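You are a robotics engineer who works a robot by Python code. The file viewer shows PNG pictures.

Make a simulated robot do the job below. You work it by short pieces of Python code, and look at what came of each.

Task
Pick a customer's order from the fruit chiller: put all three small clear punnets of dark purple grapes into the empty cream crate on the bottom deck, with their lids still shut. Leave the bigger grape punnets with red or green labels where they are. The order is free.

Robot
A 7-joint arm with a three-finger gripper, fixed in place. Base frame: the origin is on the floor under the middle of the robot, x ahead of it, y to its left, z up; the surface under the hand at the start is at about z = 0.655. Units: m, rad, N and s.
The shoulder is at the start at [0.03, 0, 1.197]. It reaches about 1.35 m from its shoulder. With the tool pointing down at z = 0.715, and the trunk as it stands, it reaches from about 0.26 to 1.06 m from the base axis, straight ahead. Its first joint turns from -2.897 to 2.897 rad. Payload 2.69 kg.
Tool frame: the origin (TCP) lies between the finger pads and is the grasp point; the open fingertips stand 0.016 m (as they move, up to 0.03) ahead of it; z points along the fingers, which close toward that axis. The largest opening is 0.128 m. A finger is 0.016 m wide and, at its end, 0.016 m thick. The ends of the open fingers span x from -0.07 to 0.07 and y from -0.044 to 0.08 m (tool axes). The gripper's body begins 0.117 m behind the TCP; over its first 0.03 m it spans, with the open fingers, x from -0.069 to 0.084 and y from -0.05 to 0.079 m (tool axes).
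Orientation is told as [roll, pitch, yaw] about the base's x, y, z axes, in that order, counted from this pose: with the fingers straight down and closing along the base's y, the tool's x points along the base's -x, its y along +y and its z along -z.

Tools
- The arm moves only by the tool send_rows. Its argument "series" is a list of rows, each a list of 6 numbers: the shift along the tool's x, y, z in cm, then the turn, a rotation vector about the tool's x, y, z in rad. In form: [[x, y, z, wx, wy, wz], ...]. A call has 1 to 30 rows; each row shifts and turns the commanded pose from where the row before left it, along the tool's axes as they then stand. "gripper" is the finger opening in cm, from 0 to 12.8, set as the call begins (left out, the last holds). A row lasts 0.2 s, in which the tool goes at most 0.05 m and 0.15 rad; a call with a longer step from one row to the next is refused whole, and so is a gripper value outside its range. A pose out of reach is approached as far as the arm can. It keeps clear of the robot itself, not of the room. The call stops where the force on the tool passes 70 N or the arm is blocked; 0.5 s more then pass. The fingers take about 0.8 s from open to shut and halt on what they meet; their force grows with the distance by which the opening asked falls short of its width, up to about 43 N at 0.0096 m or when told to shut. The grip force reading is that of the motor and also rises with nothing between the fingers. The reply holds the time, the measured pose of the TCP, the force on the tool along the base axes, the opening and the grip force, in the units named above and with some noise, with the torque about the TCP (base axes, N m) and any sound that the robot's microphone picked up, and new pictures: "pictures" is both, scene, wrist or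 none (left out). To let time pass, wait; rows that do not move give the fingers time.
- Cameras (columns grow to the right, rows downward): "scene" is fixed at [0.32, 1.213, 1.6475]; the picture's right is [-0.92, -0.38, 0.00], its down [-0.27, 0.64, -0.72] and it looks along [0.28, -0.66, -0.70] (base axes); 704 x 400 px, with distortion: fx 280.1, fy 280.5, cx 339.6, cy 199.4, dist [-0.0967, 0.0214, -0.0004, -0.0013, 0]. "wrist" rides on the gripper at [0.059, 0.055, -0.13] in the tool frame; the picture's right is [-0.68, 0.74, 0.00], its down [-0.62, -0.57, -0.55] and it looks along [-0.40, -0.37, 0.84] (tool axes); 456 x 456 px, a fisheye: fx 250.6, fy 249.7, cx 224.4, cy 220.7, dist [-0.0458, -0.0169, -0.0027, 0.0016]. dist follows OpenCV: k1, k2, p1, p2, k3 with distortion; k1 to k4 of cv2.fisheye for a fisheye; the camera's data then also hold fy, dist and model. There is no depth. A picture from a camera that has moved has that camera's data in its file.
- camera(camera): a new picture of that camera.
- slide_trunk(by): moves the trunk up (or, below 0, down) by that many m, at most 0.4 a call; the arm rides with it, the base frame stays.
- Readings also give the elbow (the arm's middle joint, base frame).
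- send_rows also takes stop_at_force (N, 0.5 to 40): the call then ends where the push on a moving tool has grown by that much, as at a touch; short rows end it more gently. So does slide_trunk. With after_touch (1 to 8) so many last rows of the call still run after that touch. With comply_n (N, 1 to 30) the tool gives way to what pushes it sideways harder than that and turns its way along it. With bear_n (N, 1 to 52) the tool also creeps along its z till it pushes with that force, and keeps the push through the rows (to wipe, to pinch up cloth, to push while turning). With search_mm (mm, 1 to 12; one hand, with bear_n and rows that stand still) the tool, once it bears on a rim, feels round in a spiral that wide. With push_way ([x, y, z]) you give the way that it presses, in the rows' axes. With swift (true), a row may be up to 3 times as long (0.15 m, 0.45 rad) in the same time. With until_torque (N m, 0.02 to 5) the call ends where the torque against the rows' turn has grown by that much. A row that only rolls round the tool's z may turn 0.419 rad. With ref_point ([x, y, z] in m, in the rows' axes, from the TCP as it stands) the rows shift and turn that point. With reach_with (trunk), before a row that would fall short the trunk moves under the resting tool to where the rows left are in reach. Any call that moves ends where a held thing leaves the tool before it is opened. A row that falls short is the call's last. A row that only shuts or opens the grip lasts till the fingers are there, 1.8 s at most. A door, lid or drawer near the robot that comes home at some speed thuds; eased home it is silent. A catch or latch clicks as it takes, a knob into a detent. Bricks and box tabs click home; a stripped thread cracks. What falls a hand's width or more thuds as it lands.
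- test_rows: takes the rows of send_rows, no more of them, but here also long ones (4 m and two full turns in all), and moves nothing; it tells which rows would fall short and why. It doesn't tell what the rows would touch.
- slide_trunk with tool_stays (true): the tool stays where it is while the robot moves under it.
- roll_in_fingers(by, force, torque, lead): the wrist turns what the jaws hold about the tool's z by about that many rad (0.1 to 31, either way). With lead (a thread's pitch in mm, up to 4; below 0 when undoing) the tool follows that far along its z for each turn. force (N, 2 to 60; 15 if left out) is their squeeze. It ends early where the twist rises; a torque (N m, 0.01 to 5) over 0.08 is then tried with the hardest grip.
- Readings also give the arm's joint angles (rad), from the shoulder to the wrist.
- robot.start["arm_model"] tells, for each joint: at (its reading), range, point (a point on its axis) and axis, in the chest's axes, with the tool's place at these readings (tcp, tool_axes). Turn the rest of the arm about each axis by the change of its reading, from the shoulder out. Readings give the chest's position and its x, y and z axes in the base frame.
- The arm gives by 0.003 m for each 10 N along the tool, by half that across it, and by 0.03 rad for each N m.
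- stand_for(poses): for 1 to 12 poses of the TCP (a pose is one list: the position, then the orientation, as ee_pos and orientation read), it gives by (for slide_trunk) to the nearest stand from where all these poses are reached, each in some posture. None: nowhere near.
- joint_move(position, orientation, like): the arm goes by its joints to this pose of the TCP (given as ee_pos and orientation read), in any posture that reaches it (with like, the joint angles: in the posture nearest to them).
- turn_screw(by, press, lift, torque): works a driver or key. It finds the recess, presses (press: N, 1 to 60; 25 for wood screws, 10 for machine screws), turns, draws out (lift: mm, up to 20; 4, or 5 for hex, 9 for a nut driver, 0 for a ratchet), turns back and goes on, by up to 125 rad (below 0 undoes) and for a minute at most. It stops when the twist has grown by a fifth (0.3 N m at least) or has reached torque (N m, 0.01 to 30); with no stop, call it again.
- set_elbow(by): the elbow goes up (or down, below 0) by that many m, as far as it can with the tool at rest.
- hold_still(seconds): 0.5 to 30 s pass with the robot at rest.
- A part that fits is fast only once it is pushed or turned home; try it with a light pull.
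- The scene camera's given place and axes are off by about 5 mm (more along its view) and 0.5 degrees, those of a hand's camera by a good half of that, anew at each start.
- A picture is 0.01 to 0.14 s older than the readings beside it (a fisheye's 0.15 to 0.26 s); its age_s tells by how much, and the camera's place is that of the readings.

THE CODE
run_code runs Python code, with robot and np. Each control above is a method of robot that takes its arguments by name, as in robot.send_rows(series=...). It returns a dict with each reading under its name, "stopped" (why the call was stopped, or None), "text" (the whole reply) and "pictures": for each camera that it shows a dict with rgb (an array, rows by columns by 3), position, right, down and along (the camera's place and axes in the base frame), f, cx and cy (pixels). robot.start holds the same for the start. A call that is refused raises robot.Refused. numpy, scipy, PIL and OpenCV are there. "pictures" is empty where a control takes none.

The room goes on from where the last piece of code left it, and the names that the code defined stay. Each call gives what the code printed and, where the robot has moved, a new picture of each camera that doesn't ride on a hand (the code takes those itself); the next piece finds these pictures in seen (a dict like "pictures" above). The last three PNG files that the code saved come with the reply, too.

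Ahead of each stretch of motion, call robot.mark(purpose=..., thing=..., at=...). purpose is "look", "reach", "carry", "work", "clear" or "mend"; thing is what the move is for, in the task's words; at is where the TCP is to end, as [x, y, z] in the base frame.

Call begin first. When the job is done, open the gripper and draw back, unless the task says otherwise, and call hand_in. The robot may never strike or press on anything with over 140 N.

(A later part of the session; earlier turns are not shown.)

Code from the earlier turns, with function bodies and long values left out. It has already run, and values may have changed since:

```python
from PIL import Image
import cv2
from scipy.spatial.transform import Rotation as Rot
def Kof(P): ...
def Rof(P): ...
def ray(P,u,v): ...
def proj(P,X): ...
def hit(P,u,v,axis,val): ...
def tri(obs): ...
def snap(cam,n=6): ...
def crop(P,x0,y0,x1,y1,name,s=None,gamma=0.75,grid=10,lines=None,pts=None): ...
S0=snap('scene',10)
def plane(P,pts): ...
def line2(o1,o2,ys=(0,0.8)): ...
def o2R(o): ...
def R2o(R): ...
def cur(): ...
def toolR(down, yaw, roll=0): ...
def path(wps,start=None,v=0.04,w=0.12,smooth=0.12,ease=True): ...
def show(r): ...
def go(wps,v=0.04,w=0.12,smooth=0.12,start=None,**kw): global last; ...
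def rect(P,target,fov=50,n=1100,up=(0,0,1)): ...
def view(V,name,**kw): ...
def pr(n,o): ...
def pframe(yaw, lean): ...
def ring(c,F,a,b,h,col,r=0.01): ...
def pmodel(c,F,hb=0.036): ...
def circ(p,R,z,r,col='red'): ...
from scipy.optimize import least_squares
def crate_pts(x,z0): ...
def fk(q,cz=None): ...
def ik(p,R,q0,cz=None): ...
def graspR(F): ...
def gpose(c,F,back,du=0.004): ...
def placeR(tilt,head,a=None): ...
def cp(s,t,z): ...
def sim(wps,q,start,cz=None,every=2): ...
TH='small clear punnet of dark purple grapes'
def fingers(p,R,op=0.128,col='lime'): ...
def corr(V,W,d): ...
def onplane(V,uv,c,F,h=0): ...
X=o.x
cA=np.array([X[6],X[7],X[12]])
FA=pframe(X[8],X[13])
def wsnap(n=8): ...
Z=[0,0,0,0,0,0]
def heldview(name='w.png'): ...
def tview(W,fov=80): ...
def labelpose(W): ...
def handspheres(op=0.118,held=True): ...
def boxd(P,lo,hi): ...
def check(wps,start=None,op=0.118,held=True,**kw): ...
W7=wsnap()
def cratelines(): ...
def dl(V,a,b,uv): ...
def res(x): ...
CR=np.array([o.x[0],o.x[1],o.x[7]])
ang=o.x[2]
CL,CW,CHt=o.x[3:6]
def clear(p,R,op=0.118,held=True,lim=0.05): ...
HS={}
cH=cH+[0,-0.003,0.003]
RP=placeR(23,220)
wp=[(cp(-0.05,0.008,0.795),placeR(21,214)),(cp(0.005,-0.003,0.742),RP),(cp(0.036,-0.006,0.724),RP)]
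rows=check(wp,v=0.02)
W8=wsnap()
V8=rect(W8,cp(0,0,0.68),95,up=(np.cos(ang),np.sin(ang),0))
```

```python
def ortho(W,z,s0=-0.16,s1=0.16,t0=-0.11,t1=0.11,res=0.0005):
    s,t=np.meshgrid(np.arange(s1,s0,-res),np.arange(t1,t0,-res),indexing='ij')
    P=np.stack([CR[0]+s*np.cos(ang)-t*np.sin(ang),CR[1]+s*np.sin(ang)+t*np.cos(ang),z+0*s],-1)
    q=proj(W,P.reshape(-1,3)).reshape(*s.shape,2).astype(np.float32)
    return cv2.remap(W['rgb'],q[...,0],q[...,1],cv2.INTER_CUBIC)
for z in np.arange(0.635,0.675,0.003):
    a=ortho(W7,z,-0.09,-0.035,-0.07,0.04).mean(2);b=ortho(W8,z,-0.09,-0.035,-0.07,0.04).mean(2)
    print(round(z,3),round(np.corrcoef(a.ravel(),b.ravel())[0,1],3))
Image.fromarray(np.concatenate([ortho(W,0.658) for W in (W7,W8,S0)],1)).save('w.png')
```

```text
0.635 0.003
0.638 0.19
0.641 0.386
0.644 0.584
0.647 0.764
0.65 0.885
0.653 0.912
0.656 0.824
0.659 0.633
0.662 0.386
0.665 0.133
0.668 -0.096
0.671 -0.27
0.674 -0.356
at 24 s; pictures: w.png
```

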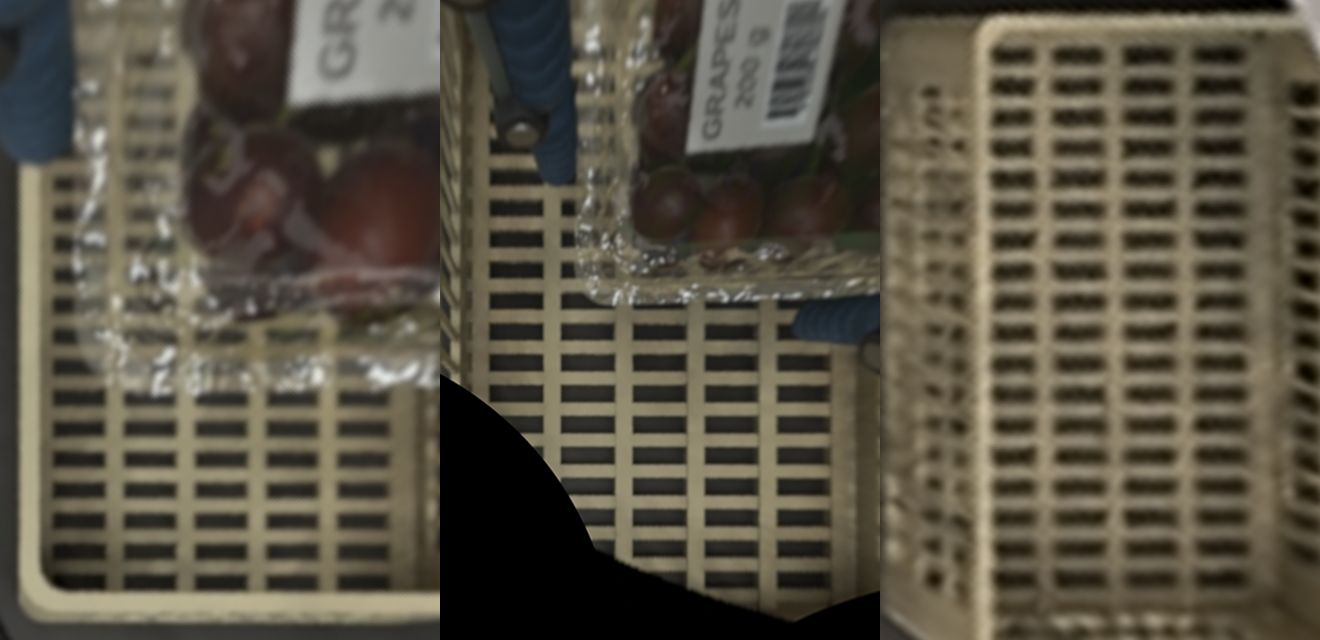

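```python
go([(cp(0.053,-0.007,0.712),RP),(cp(0.055,-0.007,0.696),RP)],v=0.003,stop_at_force=3)
p,R=cur();print(Rot.from_euler('z',-ang).apply(p-CR),clear(p,R))
W9=wsnap();print(np.round(labelpose(W9),1))
view(rect(W9,cp(0.04,0,0.68),85,up=(np.cos(ang),np.sin(ang),0)),'w.png')
```

```text
{'stopped': "stopped in row 9: the force on the tool changed by as much as was asked; the commanded pose now lies on the row's line, as far along as the tool got", 'time': 26.5, 'ee_pos': [0.7354, 0.8538, 0.7147], 'orientation': [-0.149, -0.374, 1.094], 'ft_force': [0.0, -0.5, -2.0], 'wrist_torque': [-0.02, -0.04, 0.0], 'opening': 0.1164, 'grip_force': 14.7, 'joint angles': [-0.901, 1.475, -0.03, 0.721, -0.141, 0.586, -0.065], 'elbow': [0.3758, 0.4337, 1.221]}
[ 0.051  -0.007   0.0736] {'rail1': (0.01, 3), 'shelf1': (0.026, 3), 'crate': (0.01, 1), 'floor': (0.015, 8)}
[580.7 507.  138.4 134.5 143.3]
at 26 s; pictures: scene, w.png
```

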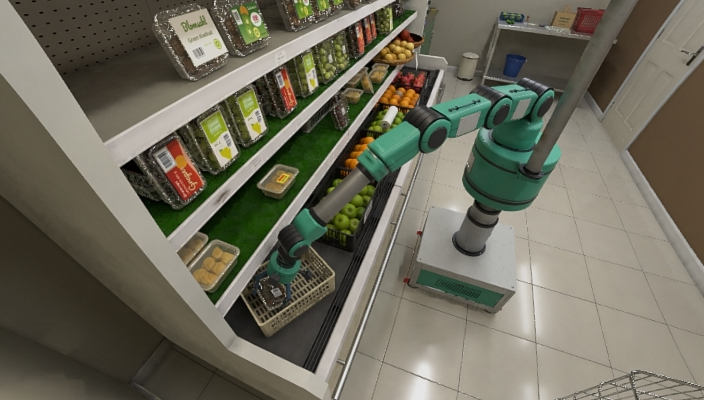

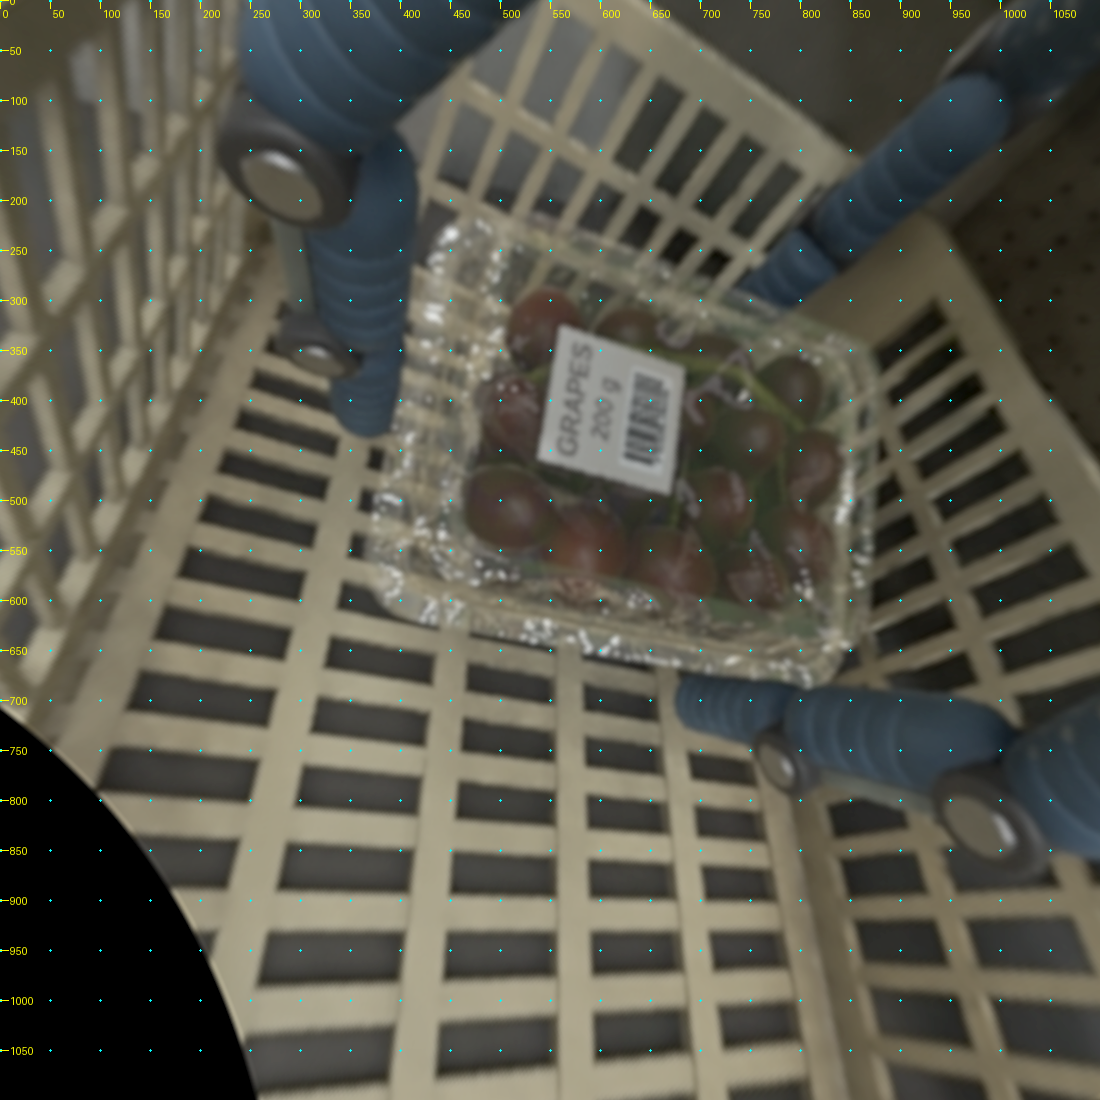

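```python
go([(cp(0.054,-0.007,0.697),RP)],v=0.0025,stop_at_force=4.5)
p,R=cur();print(Rot.from_euler('z',-ang).apply(p-CR),clear(p,R))
W9=wsnap();print(np.round(labelpose(W9),1))
view(rect(W9,cp(0.04,0,0.68),85,up=(np.cos(ang),np.sin(ang),0)),'w.png')
print(robot.camera(camera='wrist')['text'])
```

```text
{'stopped': "stopped in row 4: the force on the tool changed by as much as was asked; the commanded pose now lies on the row's line, as far along as the tool got", 'time': 27.7, 'ee_pos': [0.7359, 0.8548, 0.7145], 'orientation': [-0.148, -0.372, 1.094], 'ft_force': [0.8, 0.3, -1.7], 'wrist_torque': [-0.01, 0.05, 0.05], 'opening': 0.117, 'grip_force': 14.9, 'joint angles': [-0.899, 1.48, -0.033, 0.71, -0.136, 0.595, -0.07], 'elbow': [0.3739, 0.4328, 1.218]}
[ 0.0521 -0.0069  0.0734] {'rail1': (0.009, 3), 'shelf1': (0.025, 3), 'crate': (0.01, 1), 'floor': (0.014, 8)}
[580.7 507.1 138.3 134.5 143.2]
taken
at 28 s; pictures: scene, w.png
```

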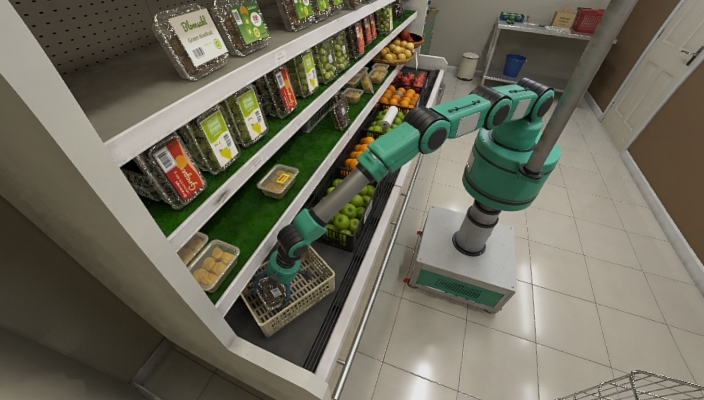

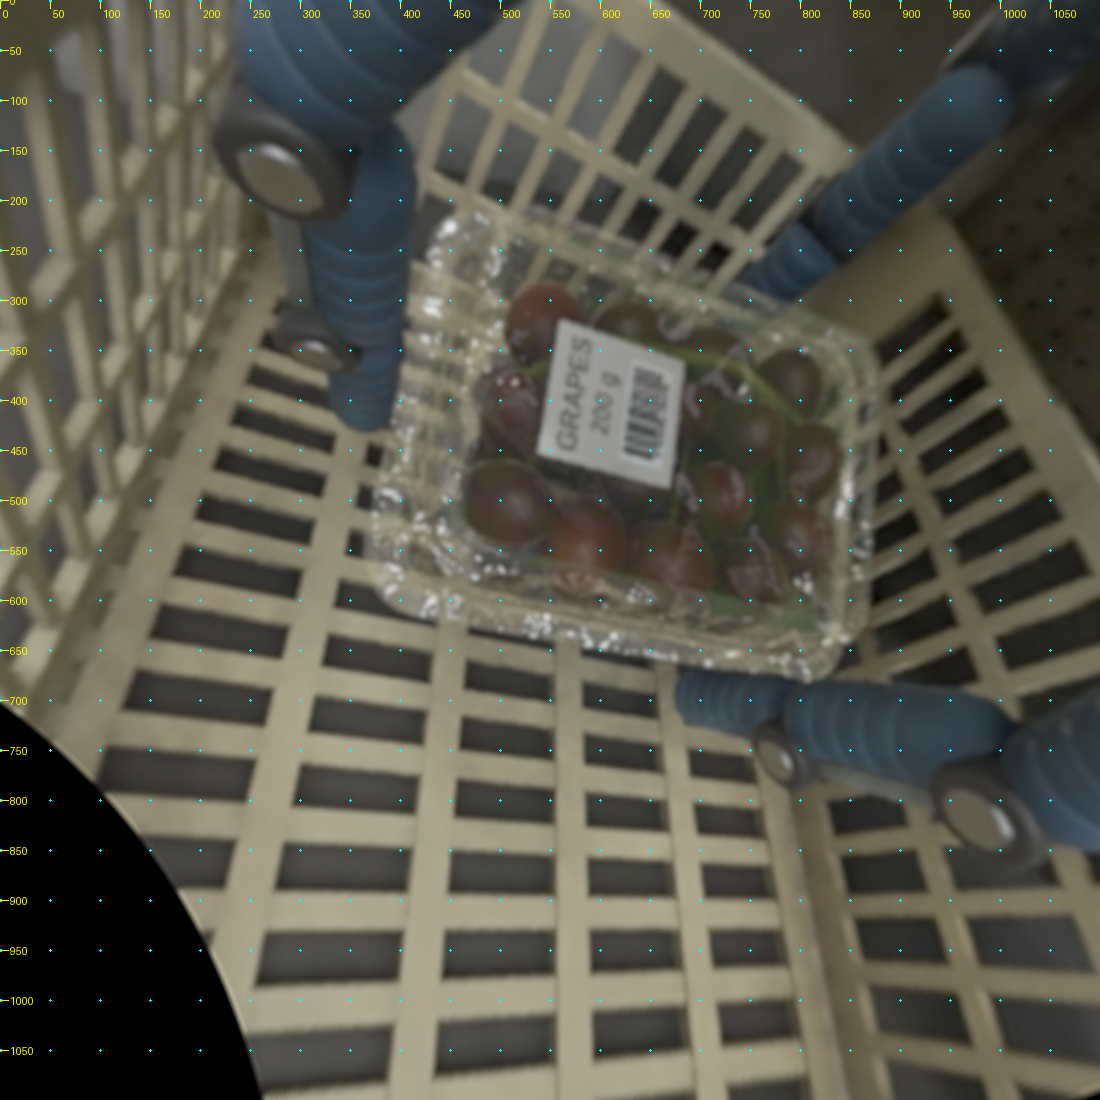

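```python
robot.mark(purpose='clear',thing=TH,at=list(map(float,cp(-0.085,0.03,0.89))))
last=robot.send_rows(series=[Z,Z,Z,Z],gripper=12.8);show(last);print(last['text'])
W9=wsnap()
view(rect(W9,cp(0.04,0,0.68),85,up=(np.cos(ang),np.sin(ang),0)),'w.png')
view(rect(snap('scene',5),(0.72,0.84,0.72),20),'s.png')
```

```text
{'stopped': None, 'time': 29.1, 'ee_pos': [0.7357, 0.8567, 0.7132], 'orientation': [-0.15, -0.373, 1.102], 'ft_force': [0.1, -1.5, -0.7], 'wrist_torque': [-0.02, 0.0, 0.0], 'opening': 0.1279, 'grip_force': 0.0, 'joint angles': [-0.899, 1.482, -0.033, 0.71, -0.131, 0.593, -0.082], 'elbow': [0.3734, 0.4332, 1.2176]}
time: 29.1
ee_pos: [0.7357, 0.8567, 0.7132]
orientation: [-0.15, -0.373, 1.102]
ft_force: [0.1, -1.5, -0.7]
mean force: [0.08, 0.06, 0.06]
wrist_torque: [-0.02, 0.0, 0.0]
opening: 0.1279
grip_force: 0.0
joint angles: [-0.899, 1.482, -0.033, 0.71, -0.131, 0.593, -0.082]
elbow: [0.3734, 0.4332, 1.2176]
joints allow a turn about the tool's z of: [2.967, -2.793]
trunk travel left (down, up): [-0.15, 0.2]
chest position: [0.0, 0.0008, 1.2025]
chest axes: [[1.0, -0.0001, -0.0001], [0.0001, 1.0, -0.0002], [0.0001, 0.0002, 1.0]]
at 29 s; pictures: scene, w.png, s.png
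```

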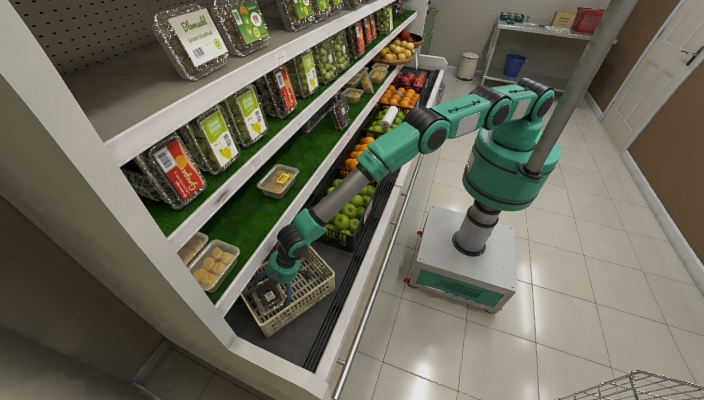

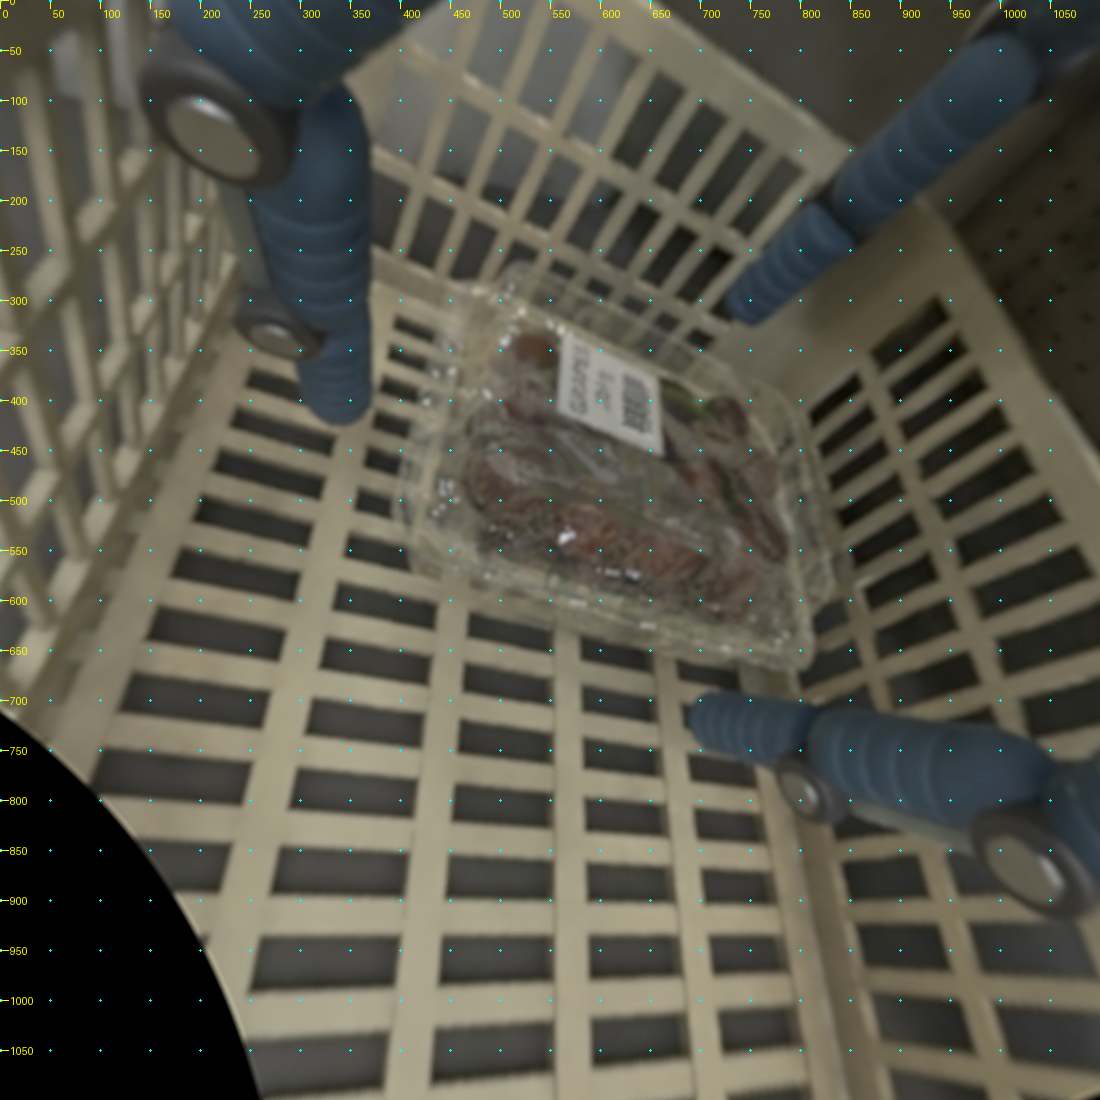

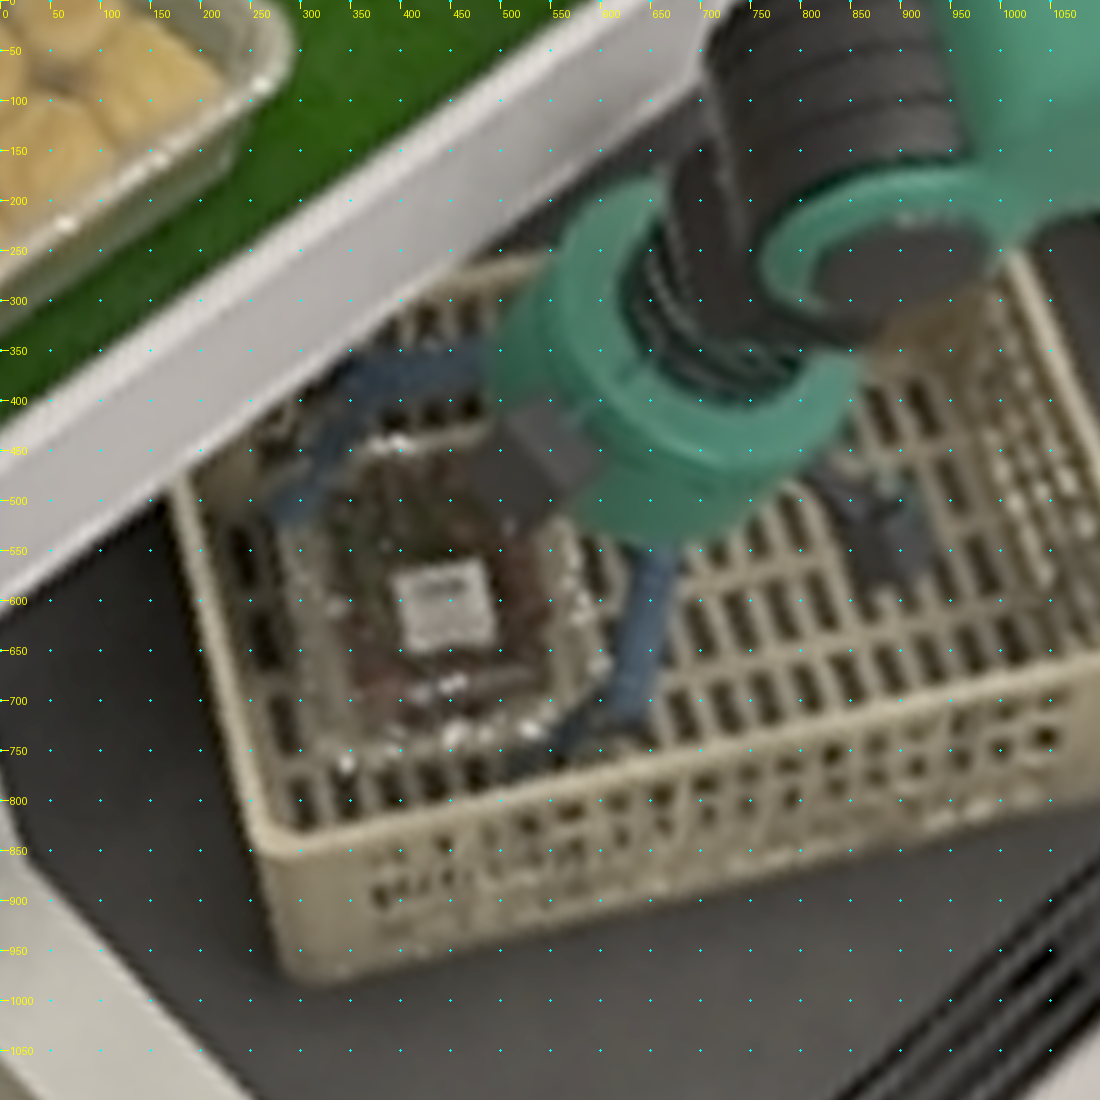

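```python
V9=rect(W9,cp(0.04,0,0.68),85,up=(np.cos(ang),np.sin(ang),0))
def flatF(yaw):
    a=ang+np.radians(yaw); return np.array([[-np.cos(a),-np.sin(a),0],[-np.sin(a),np.cos(a),0],[0,0,1]]).T
def labpts(c,F): return [c+F@[i*X[18],X[16]+j*X[18],X[17]] for i,j in [(1,1),(-1,1),(-1,-1),(1,-1)]]
def fitflat(V,uv,x0):
    o=least_squares(lambda x:(proj(V,labpts(cp(*x[:3]),flatF(x[3])))-np.array(uv)).ravel(),x0,x_scale=[.001,.001,.001,1]);print(o.x,o.fun);return o.x
b1=fitflat(V9,[(557,410),(566,334),(657,381),(665,458)],[0.07,-0.015,0.69,0])
view(V9,'w.png',lines=ring(cp(*b1[:3]),flatF(b1[3]),.05,.0625,0,'red'))
placed=[b1]
def pclear(p,R,op,held):
    S=handspheres(op,held);P=p+S[:,:3]@R.T;out=[]
    for b in placed:
        Q=(P-cp(*b[:3]))@flatF(b[3])
        d=np.minimum(boxd(Q,(-.05,-.063,-.01),(.05,.063,.003)),boxd(Q,(-.043,-.056,-.04),(.043,.056,.019)))-S[:,3]
        out.append((round(float(d.min()),3),int(S[d.argmin(),4])))
    return out
def check(wps,start=None,op=0.118,held=True,**kw):
    rows,poses=path(wps,start,**kw)
    for i,(p,R) in enumerate(poses): print(i,np.round(p,3),clear(p,R,op,held,0.03),pclear(p,R,op,held))
    return rows
out=[(cp(0.03,-0.009,0.733),RP),(cp(-0.045,0.003,0.795),placeR(22,218)),(cp(-0.095,0.02,0.88),placeR(23,220))]
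check(out,op=0.128,held=False,v=0.022);
q,st=sim(out,np.array(last['joint angles']),cur(),every=9)
wb=[((0.62,0.42,0.99),toolR(50,35,90)),((0.67,0.13,1.025),toolR(29,11,90)),gpose(cA,FA,0.06,du=0.002)]
q,st=sim(wb,q,st,every=1)
check(wb,start=out[-1],op=0.128,held=False);
```

```text
[ 0.0741 -0.0229  0.6891 -4.9223] [ 1.1433  1.6295 -0.0934 -1.0085  2.0057 -1.1984 -2.9427  0.2985]
0 [0.733 0.849 0.72 ] {'rail1': (0.01, 3), 'shelf1': (0.027, 3), 'crate': (0.005, 1)} [(0.013, 0)]
1 [0.726 0.835 0.733] {'rail1': (0.012, 3), 'shelf1': (0.029, 3), 'crate': (0.008, 1)} [(0.017, 0)]
2 [0.717 0.822 0.746] {'rail1': (0.017, 3), 'crate': (0.008, 1)} [(0.027, 0)]
3 [0.707 0.809 0.759] {'rail1': (0.015, 2), 'shelf1': (0.027, 2), 'crate': (0.008, 1)} [(0.045, 0)]
4 [0.697 0.796 0.773] {'rail1': (0.012, 2), 'shelf1': (0.023, 2), 'crate': (0.01, 1)} [(0.064, 0)]
5 [0.687 0.783 0.786] {'rail1': (0.008, 2), 'shelf1': (0.023, 1), 'crate': (0.014, 0)} [(0.084, 0)]
6 [0.678 0.772 0.801] {'rail1': (0.009, 1), 'shelf1': (0.026, 1), 'crate': (0.015, 0)} [(0.101, 0)]
7 [0.67  0.765 0.818] {'rail1': (0.012, 1), 'shelf1': (0.029, 1), 'crate': (0.027, 0)} [(0.121, 0)]
8 [0.662 0.757 0.836] {'rail1': (0.014, 1)} [(0.141, 0)]
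9 [0.654 0.75  0.853] {'rail1': (0.022, 1)} [(0.161, 0)]
10 [0.646 0.742 0.871] {'rail1': (0.027, 0)} [(0.181, 0)]
11 [0.642 0.739 0.88 ] {} [(0.191, 0)]
0 [0.73  0.843 0.725] [-0.9   1.41 -0.01  0.8  -0.14  0.55 -0.07] 0.0
6 [0.642 0.739 0.88 ] [-0.9   0.89  0.13  1.37 -0.23  0.36  0.03] 0.0
0 [0.641 0.729 0.883] [-0.89  0.87  0.14  1.4  -0.21  0.34  0.07] 0.0
1 [0.64  0.711 0.89 ] [-0.88  0.83  0.15  1.45 -0.19  0.29  0.15] 0.0
2 [0.639 0.692 0.896] [-0.86  0.79  0.17  1.5  -0.16  0.24  0.22] 0.0
3 [0.637 0.673 0.903] [-0.84  0.75  0.19  1.55 -0.12  0.19  0.29] 0.0
4 [0.636 0.655 0.909] [-0.83  0.72  0.2   1.6  -0.08  0.15  0.35] 0.0
5 [0.635 0.636 0.915] [-0.81  0.68  0.22  1.64 -0.01  0.1   0.38] 0.0
6 [0.633 0.618 0.922] [-0.79  0.63  0.26  1.67  0.13  0.06  0.34] 0.0
7 [0.632 0.599 0.928] [-0.78  0.5   0.45  1.6   0.32  0.05  0.26] 0.0
8 [0.631 0.58  0.935] [-0.76  0.37  0.66  1.51  0.45  0.04  0.23] 0.0
9 [0.63  0.562 0.941] [-0.74  0.26  0.81  1.45  0.55  0.04  0.24] 0.0
10 [0.628 0.543 0.948] [-0.73  0.16  0.94  1.41  0.62  0.04  0.27] 0.0
11 [0.627 0.524 0.954] [-0.71  0.08  1.04  1.38  0.69  0.04  0.3 ] 0.0
12 [0.626 0.506 0.96 ] [-0.7  -0.    1.12  1.36  0.75  0.03  0.35] 0.0
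13 [0.625 0.487 0.967] [-0.68 -0.07  1.18  1.36  0.81  0.02  0.39] 0.0
14 [0.623 0.468 0.973] [-0.66 -0.14  1.24  1.36  0.86  0.02  0.44] 0.0
15 [0.622 0.45  0.98 ] [-0.65 -0.2   1.28  1.37  0.92  0.01  0.49] 0.0
16 [0.621 0.431 0.986] [-0.63 -0.25  1.31  1.39  0.97 -0.    0.55] 0.0
17 [0.623 0.404 0.992] [-0.6  -0.35  1.4   1.38  1.   -0.02  0.58] 0.0
18 [0.629 0.366 0.997] [-0.56 -0.5   1.56  1.34  0.99 -0.03  0.6 ] 0.0
19 [0.636 0.327 1.001] [-0.51 -0.62  1.66  1.34  0.64 -0.06  0.95] 0.001
20 [0.643 0.288 1.006] [-0.46 -0.66  1.66  1.4   0.31 -0.13  1.27] 0.0
21 [0.649 0.249 1.011] [-0.4  -0.69  1.66  1.45  0.2  -0.2   1.38] 0.0
22 [0.656 0.211 1.015] [-0.34 -0.71  1.66  1.5   0.13 -0.27  1.45] 0.0
23 [0.663 0.172 1.02 ] [-0.28 -0.73  1.66  1.53  0.08 -0.34  1.5 ] 0.0
24 [0.671 0.134 1.024] [-0.21 -0.72  1.66  1.55  0.03 -0.41  1.55] 0.0
25 [0.692 0.101 1.021] [-0.15 -0.67  1.66  1.52 -0.01 -0.48  1.58] 0.0
26 [0.716 0.07  1.017] [-0.09 -0.59  1.66  1.47 -0.05 -0.55  1.6 ] 0.0
27 [0.74  0.038 1.013] [-0.04 -0.52  1.66  1.42 -0.07 -0.61  1.61] 0.0
28 [0.752 0.023 1.011] [-0.01 -0.48  1.66  1.39 -0.08 -0.64  1.62] 0.0
0 [0.641 0.729 0.883] {} [(0.198, 0)]
1 [0.64  0.711 0.89 ] {'rail1': (0.028, 0)} [(0.212, 0)]
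2 [0.639 0.692 0.896] {'rail1': (0.027, 0)} [(0.225, 0)]
3 [0.637 0.673 0.903] {'rail1': (0.026, 0)} [(0.238, 0)]
4 [0.636 0.655 0.909] {'rail1': (0.026, 0)} [(0.252, 0)]
5 [0.635 0.636 0.915] {'rail1': (0.027, 0)} [(0.267, 0)]
6 [0.633 0.618 0.922] {'rail1': (0.029, 0)} [(0.282, 0)]
7 [0.632 0.599 0.928] {} [(0.298, 0)]
8 [0.631 0.58  0.935] {} [(0.313, 0)]
9 [0.63  0.562 0.941] {} [(0.329, 0)]
10 [0.628 0.543 0.948] {} [(0.346, 0)]
11 [0.627 0.524 0.954] {} [(0.363, 0)]
12 [0.626 0.506 0.96 ] {} [(0.38, 0)]
13 [0.625 0.487 0.967] {} [(0.399, 0)]
14 [0.623 0.468 0.973] {} [(0.419, 0)]
15 [0.622 0.45  0.98 ] {} [(0.439, 0)]
16 [0.621 0.431 0.986] {} [(0.458, 0)]
17 [0.623 0.404 0.992] {} [(0.475, 0)]
18 [0.629 0.366 0.997] {} [(0.499, 0)]
19 [0.636 0.327 1.001] {} [(0.524, 0)]
20 [0.643 0.288 1.006] {} [(0.551, 0)]
21 [0.649 0.249 1.011] {} [(0.58, 0)]
22 [0.656 0.211 1.015] {} [(0.609, 0)]
23 [0.663 0.172 1.02 ] {} [(0.64, 0)]
24 [0.671 0.134 1.024] {} [(0.67, 0)]
25 [0.692 0.101 1.021] {} [(0.693, 0)]
26 [0.716 0.07  1.017] {} [(0.715, 0)]
27 [0.74  0.038 1.013] {'rail1': (0.024, 0)} [(0.739, 0)]
28 [0.752 0.023 1.011] {'rail1': (0.022, 0)} [(0.752, 0)]
at 29 s; pictures: w.png
```

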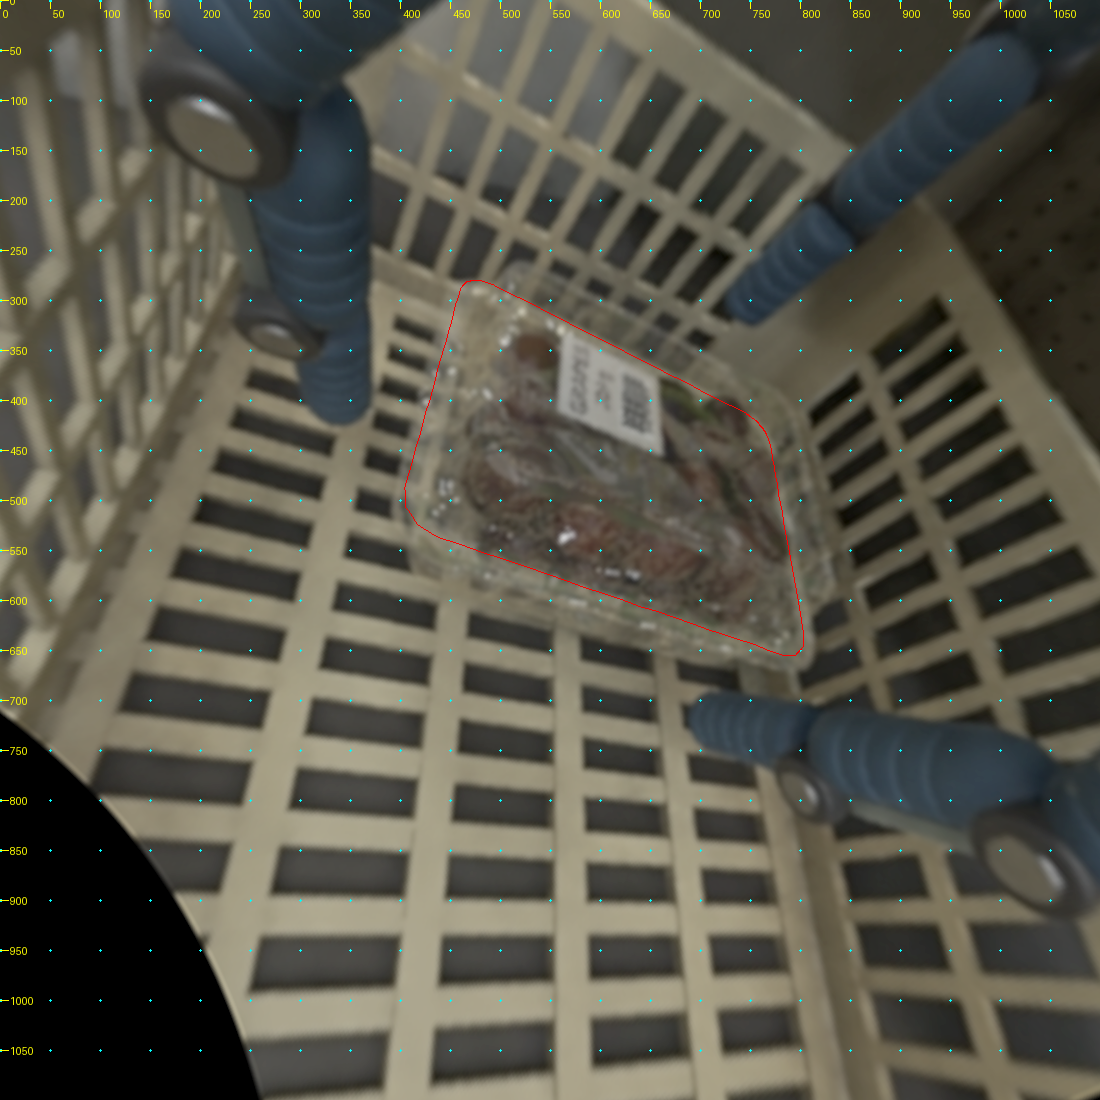

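```python
out=[(cp(0.03,-0.009,0.733),RP),(cp(-0.052,0.004,0.795),placeR(22,218)),(cp(-0.10,0.03,0.88),placeR(23,230))]
go(out,v=0.02)
W10=wsnap();V10=rect(W10,cp(0.03,0,0.69),60,up=(np.cos(ang),np.sin(ang),0))
view(V10,'w.png',lines=ring(cp(*b1[:3]),flatF(b1[3]),.05,.0625,0,'red'))
S4=snap('scene',8);view(rect(S4,(0.72,0.84,0.70),20),'s.png')
```

```text
{'stopped': None, 'time': 32.2, 'ee_pos': [0.6312, 0.7381, 0.8809], 'orientation': [-0.091, -0.39, 1.086], 'ft_force': [-0.7, -0.4, -0.1], 'wrist_torque': [-0.05, 0.01, 0.02], 'opening': 0.1279, 'grip_force': 0.1, 'joint angles': [-0.894, 0.866, 0.155, 1.388, -0.056, 0.333, -0.126], 'elbow': [0.3232, 0.3636, 1.4852]}
at 32 s; pictures: scene, w.png, s.png
```

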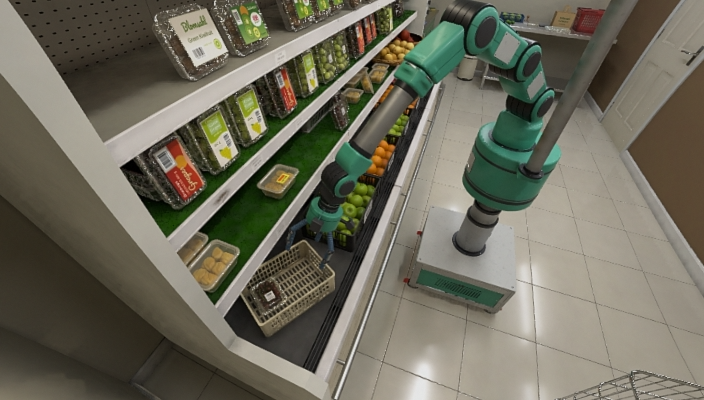

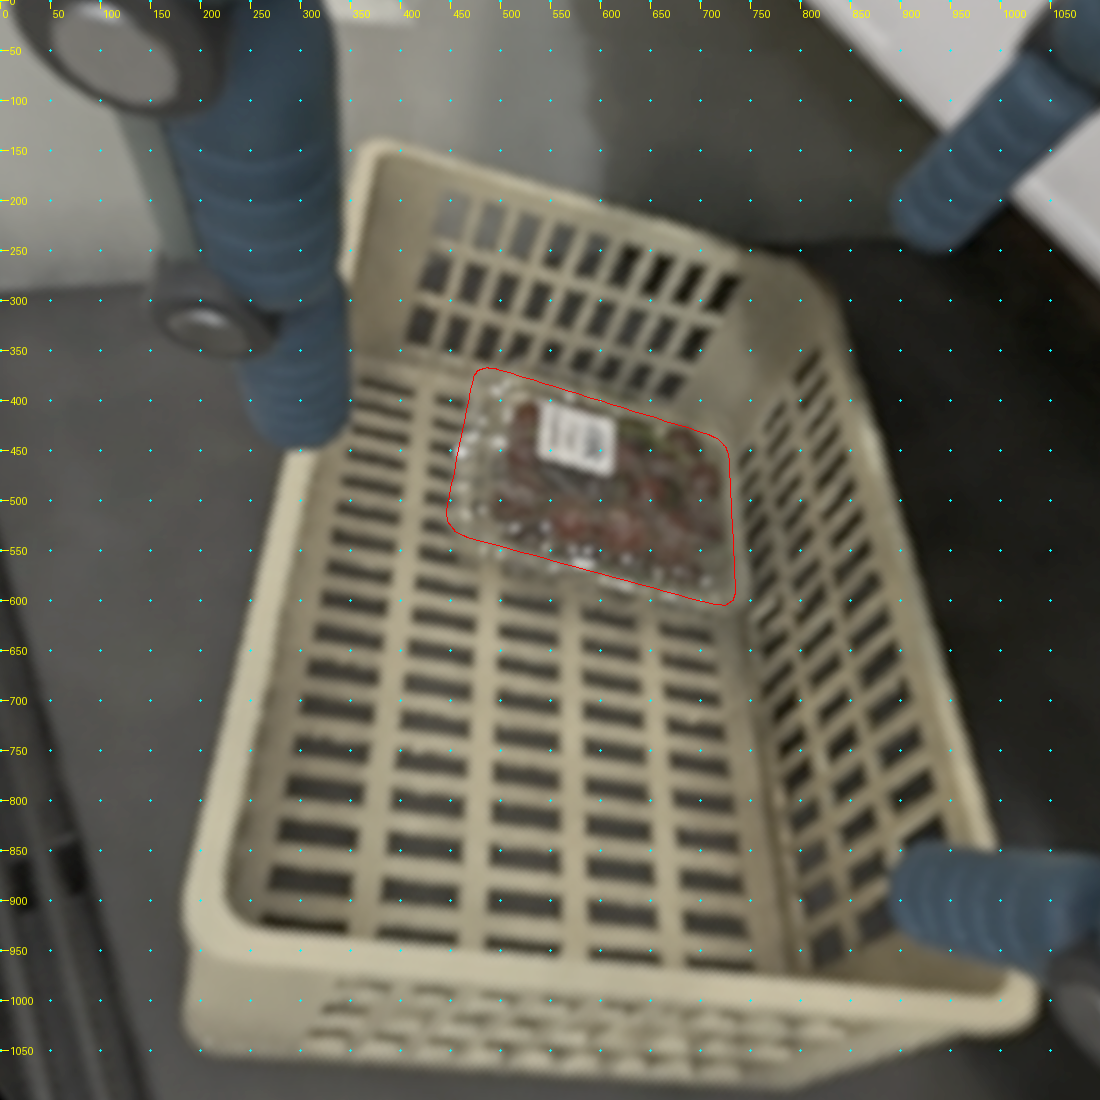

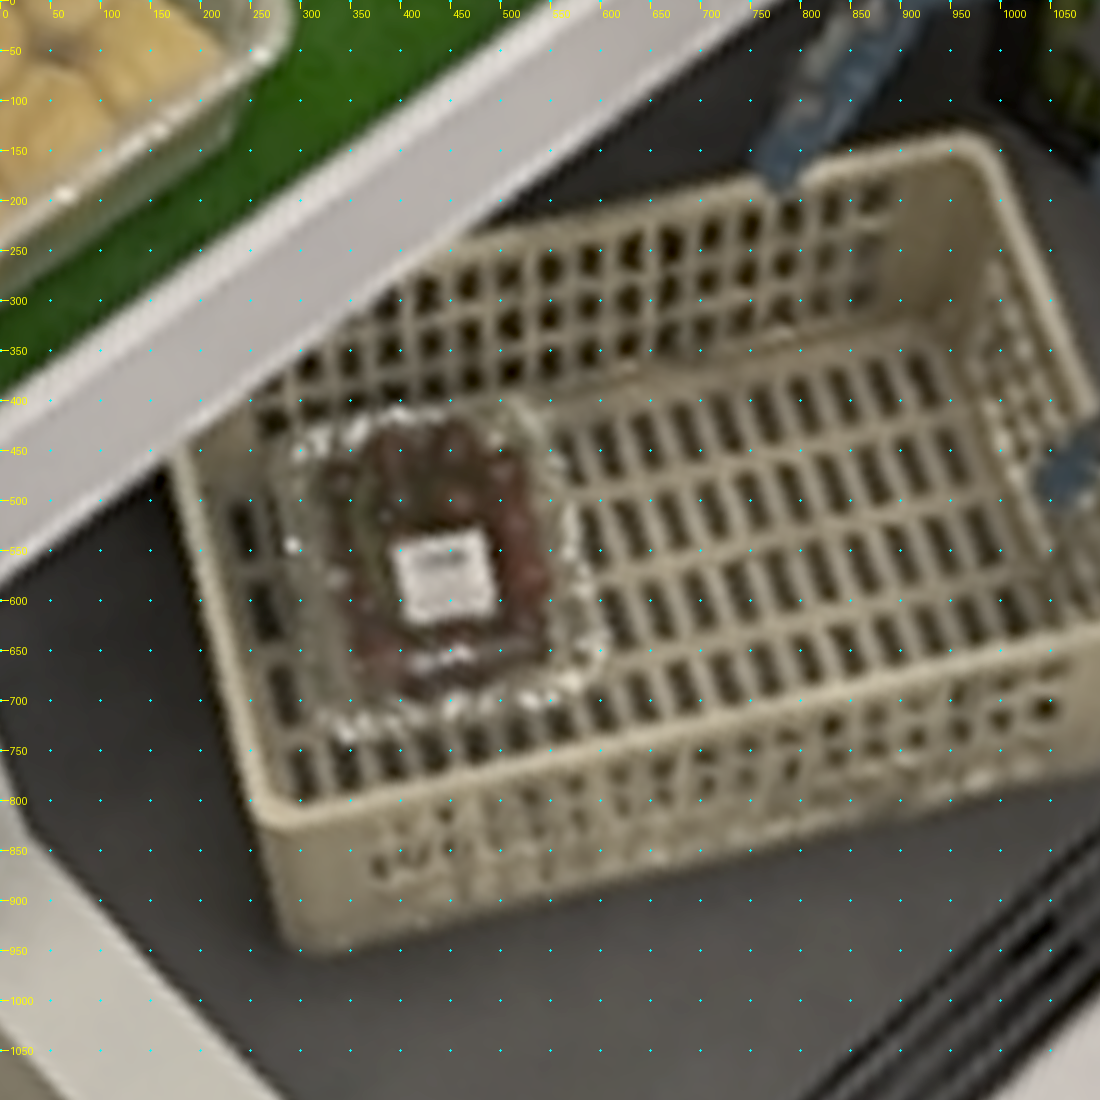

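```python
o=least_squares(lambda x:np.r_[(proj(V9,labpts(cp(*x[:3]),flatF(x[3])))-np.array([(557,410),(566,334),(657,381),(665,458)])).ravel(),(proj(V10,labpts(cp(*x[:3]),flatF(x[3])))-np.array([(538,457),(541,401),(617,420),(614,477)])).ravel()],b1,x_scale=[.001,.001,.001,1]);print(o.x,o.fun)
def backpath(end,n=5):
    p,R=cur(); wps=[]
    r0=Rot.from_matrix(toolR(67,np.degrees(np.arctan2(p[1],p[0]-0.03)),0).T@R).as_rotvec()[2]
    for f in np.linspace(0,1,n+1)[1:]:
        q=p+f*(np.array(end)-p); q[0]-=0.03*np.sin(np.pi*f)
        wps.append((q,toolR(67+f*(27-67),np.degrees(np.arctan2(q[1],q[0]-0.03)),np.degrees(r0)*(1-f)+90*f)))
    return wps
wb=backpath((0.685,0.09,1.028))
rows,poses=path(wb,w=0.135)
print(len(rows),min(min([v[0] for v in clear(p,R,0.128,False).values()]+[1]) for p,R in poses));print(robot.test_rows(series=rows)['text'])
robot.mark(purpose='reach',thing=TH,at=list(map(float,gpose(cA,FA,-0.003)[0])))
go(wb,w=0.135);print(last['text'])
W11=wsnap();V11=rect(W11,(0.83,-0.03,0.99),55)
view(V11,'w.png',lines=ring(cA,FA,.051,.0625,0,'red'))
```

```text
[ 0.0763 -0.0242  0.6878 -4.2388] [ 3.6643  1.8538  0.8847 -0.2235  1.6576 -1.9129 -2.2408 -1.2373 -0.4521
 -1.4299  2.3674  1.6051 -4.3228  3.162  -3.5415 -0.6996]
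20 0.039
every row is in reach
{'stopped': None, 'time': 38.3, 'ee_pos': [0.6857, 0.0895, 1.0233], 'orientation': [1.092, 0.0, -1.43], 'ft_force': [-0.4, -0.6, 0.1], 'wrist_torque': [0.0, 0.02, 0.0], 'opening': 0.1279, 'grip_force': 0.0, 'joint angles': [-0.131, 0.187, 0.567, 2.196, -0.012, -0.901, 1.574], 'elbow': [0.2996, 0.0379, 1.645]}
time: 38.3
ee_pos: [0.6857, 0.0895, 1.0233]
orientation: [1.092, 0.0, -1.43]
ft_force: [-0.4, -0.6, 0.1]
wrist_torque: [0.0, 0.02, 0.0]
opening: 0.1279
grip_force: 0.0
joint angles: [-0.131, 0.187, 0.567, 2.196, -0.012, -0.901, 1.574]
elbow: [0.2996, 0.0379, 1.645]
joints allow a turn about the tool's z of: [1.396, -4.538]
trunk travel left (down, up): [-0.15, 0.2]
chest position: [0.0001, 0.0007, 1.2025]
chest axes: [[1.0, -0.0001, -0.0002], [0.0001, 1.0, -0.0001], [0.0002, 0.0001, 1.0]]
at 38 s; pictures: scene, w.png
```

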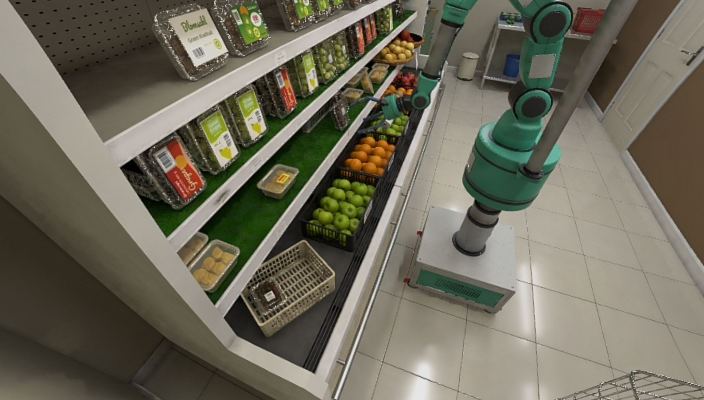

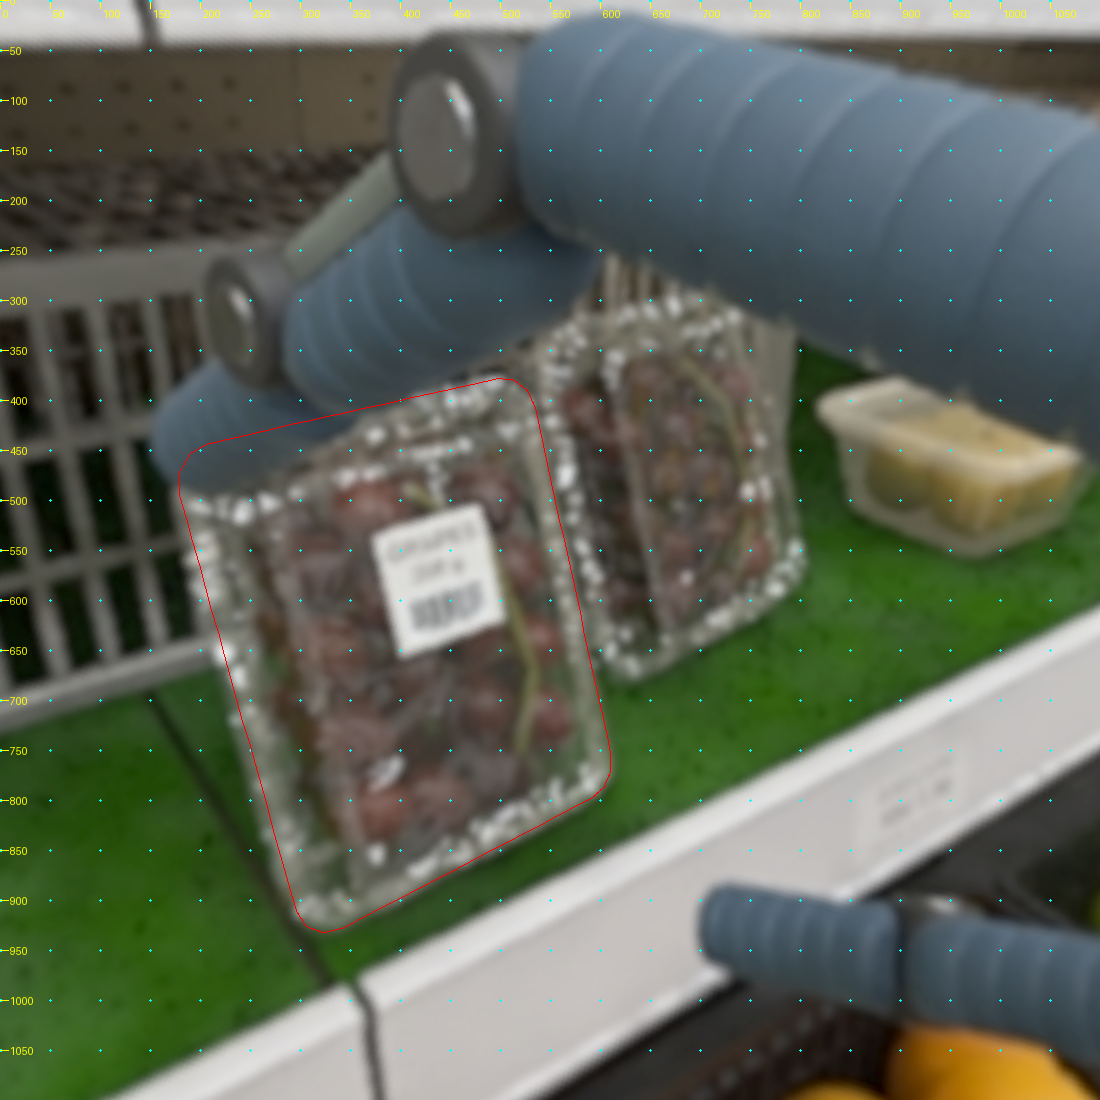

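```python
go([gpose(cA,FA,0.065,du=0.003),gpose(cA,FA,0.028,du=0.003)],v=0.022,smooth=0.08)
W12=wsnap(); V12=rect(W12,cA,70); p,R=cur(); print(FA.T@(p-cA))
view(V12,'w.png',lines=ring(cA,FA,.0505,.0625,0,'red')+fingers(p+R[:,2]*0.028,R)+ring(cA+FA[:,1]*X[16],FA,X[18],X[18],X[17],'blue',r=0.0001))
V12c=rect(W12,(0.86,-0.095,0.988),45);view(V12c,'w2.png')
```

```text
{'stopped': None, 'time': 40.2, 'ee_pos': [0.7827, 0.0229, 1.0016], 'orientation': [1.22, 0.001, -1.512], 'ft_force': [-0.5, -0.5, -0.8], 'wrist_torque': [0.02, 0.01, -0.03], 'opening': 0.1279, 'grip_force': 0.1, 'joint angles': [-0.016, 0.344, 0.6, 1.991, -0.049, -1.014, 1.583], 'elbow': [0.3725, 0.0043, 1.5889]}
[-0.0017  0.0041  0.0276]
at 40 s; pictures: scene, w.png, w2.png
```

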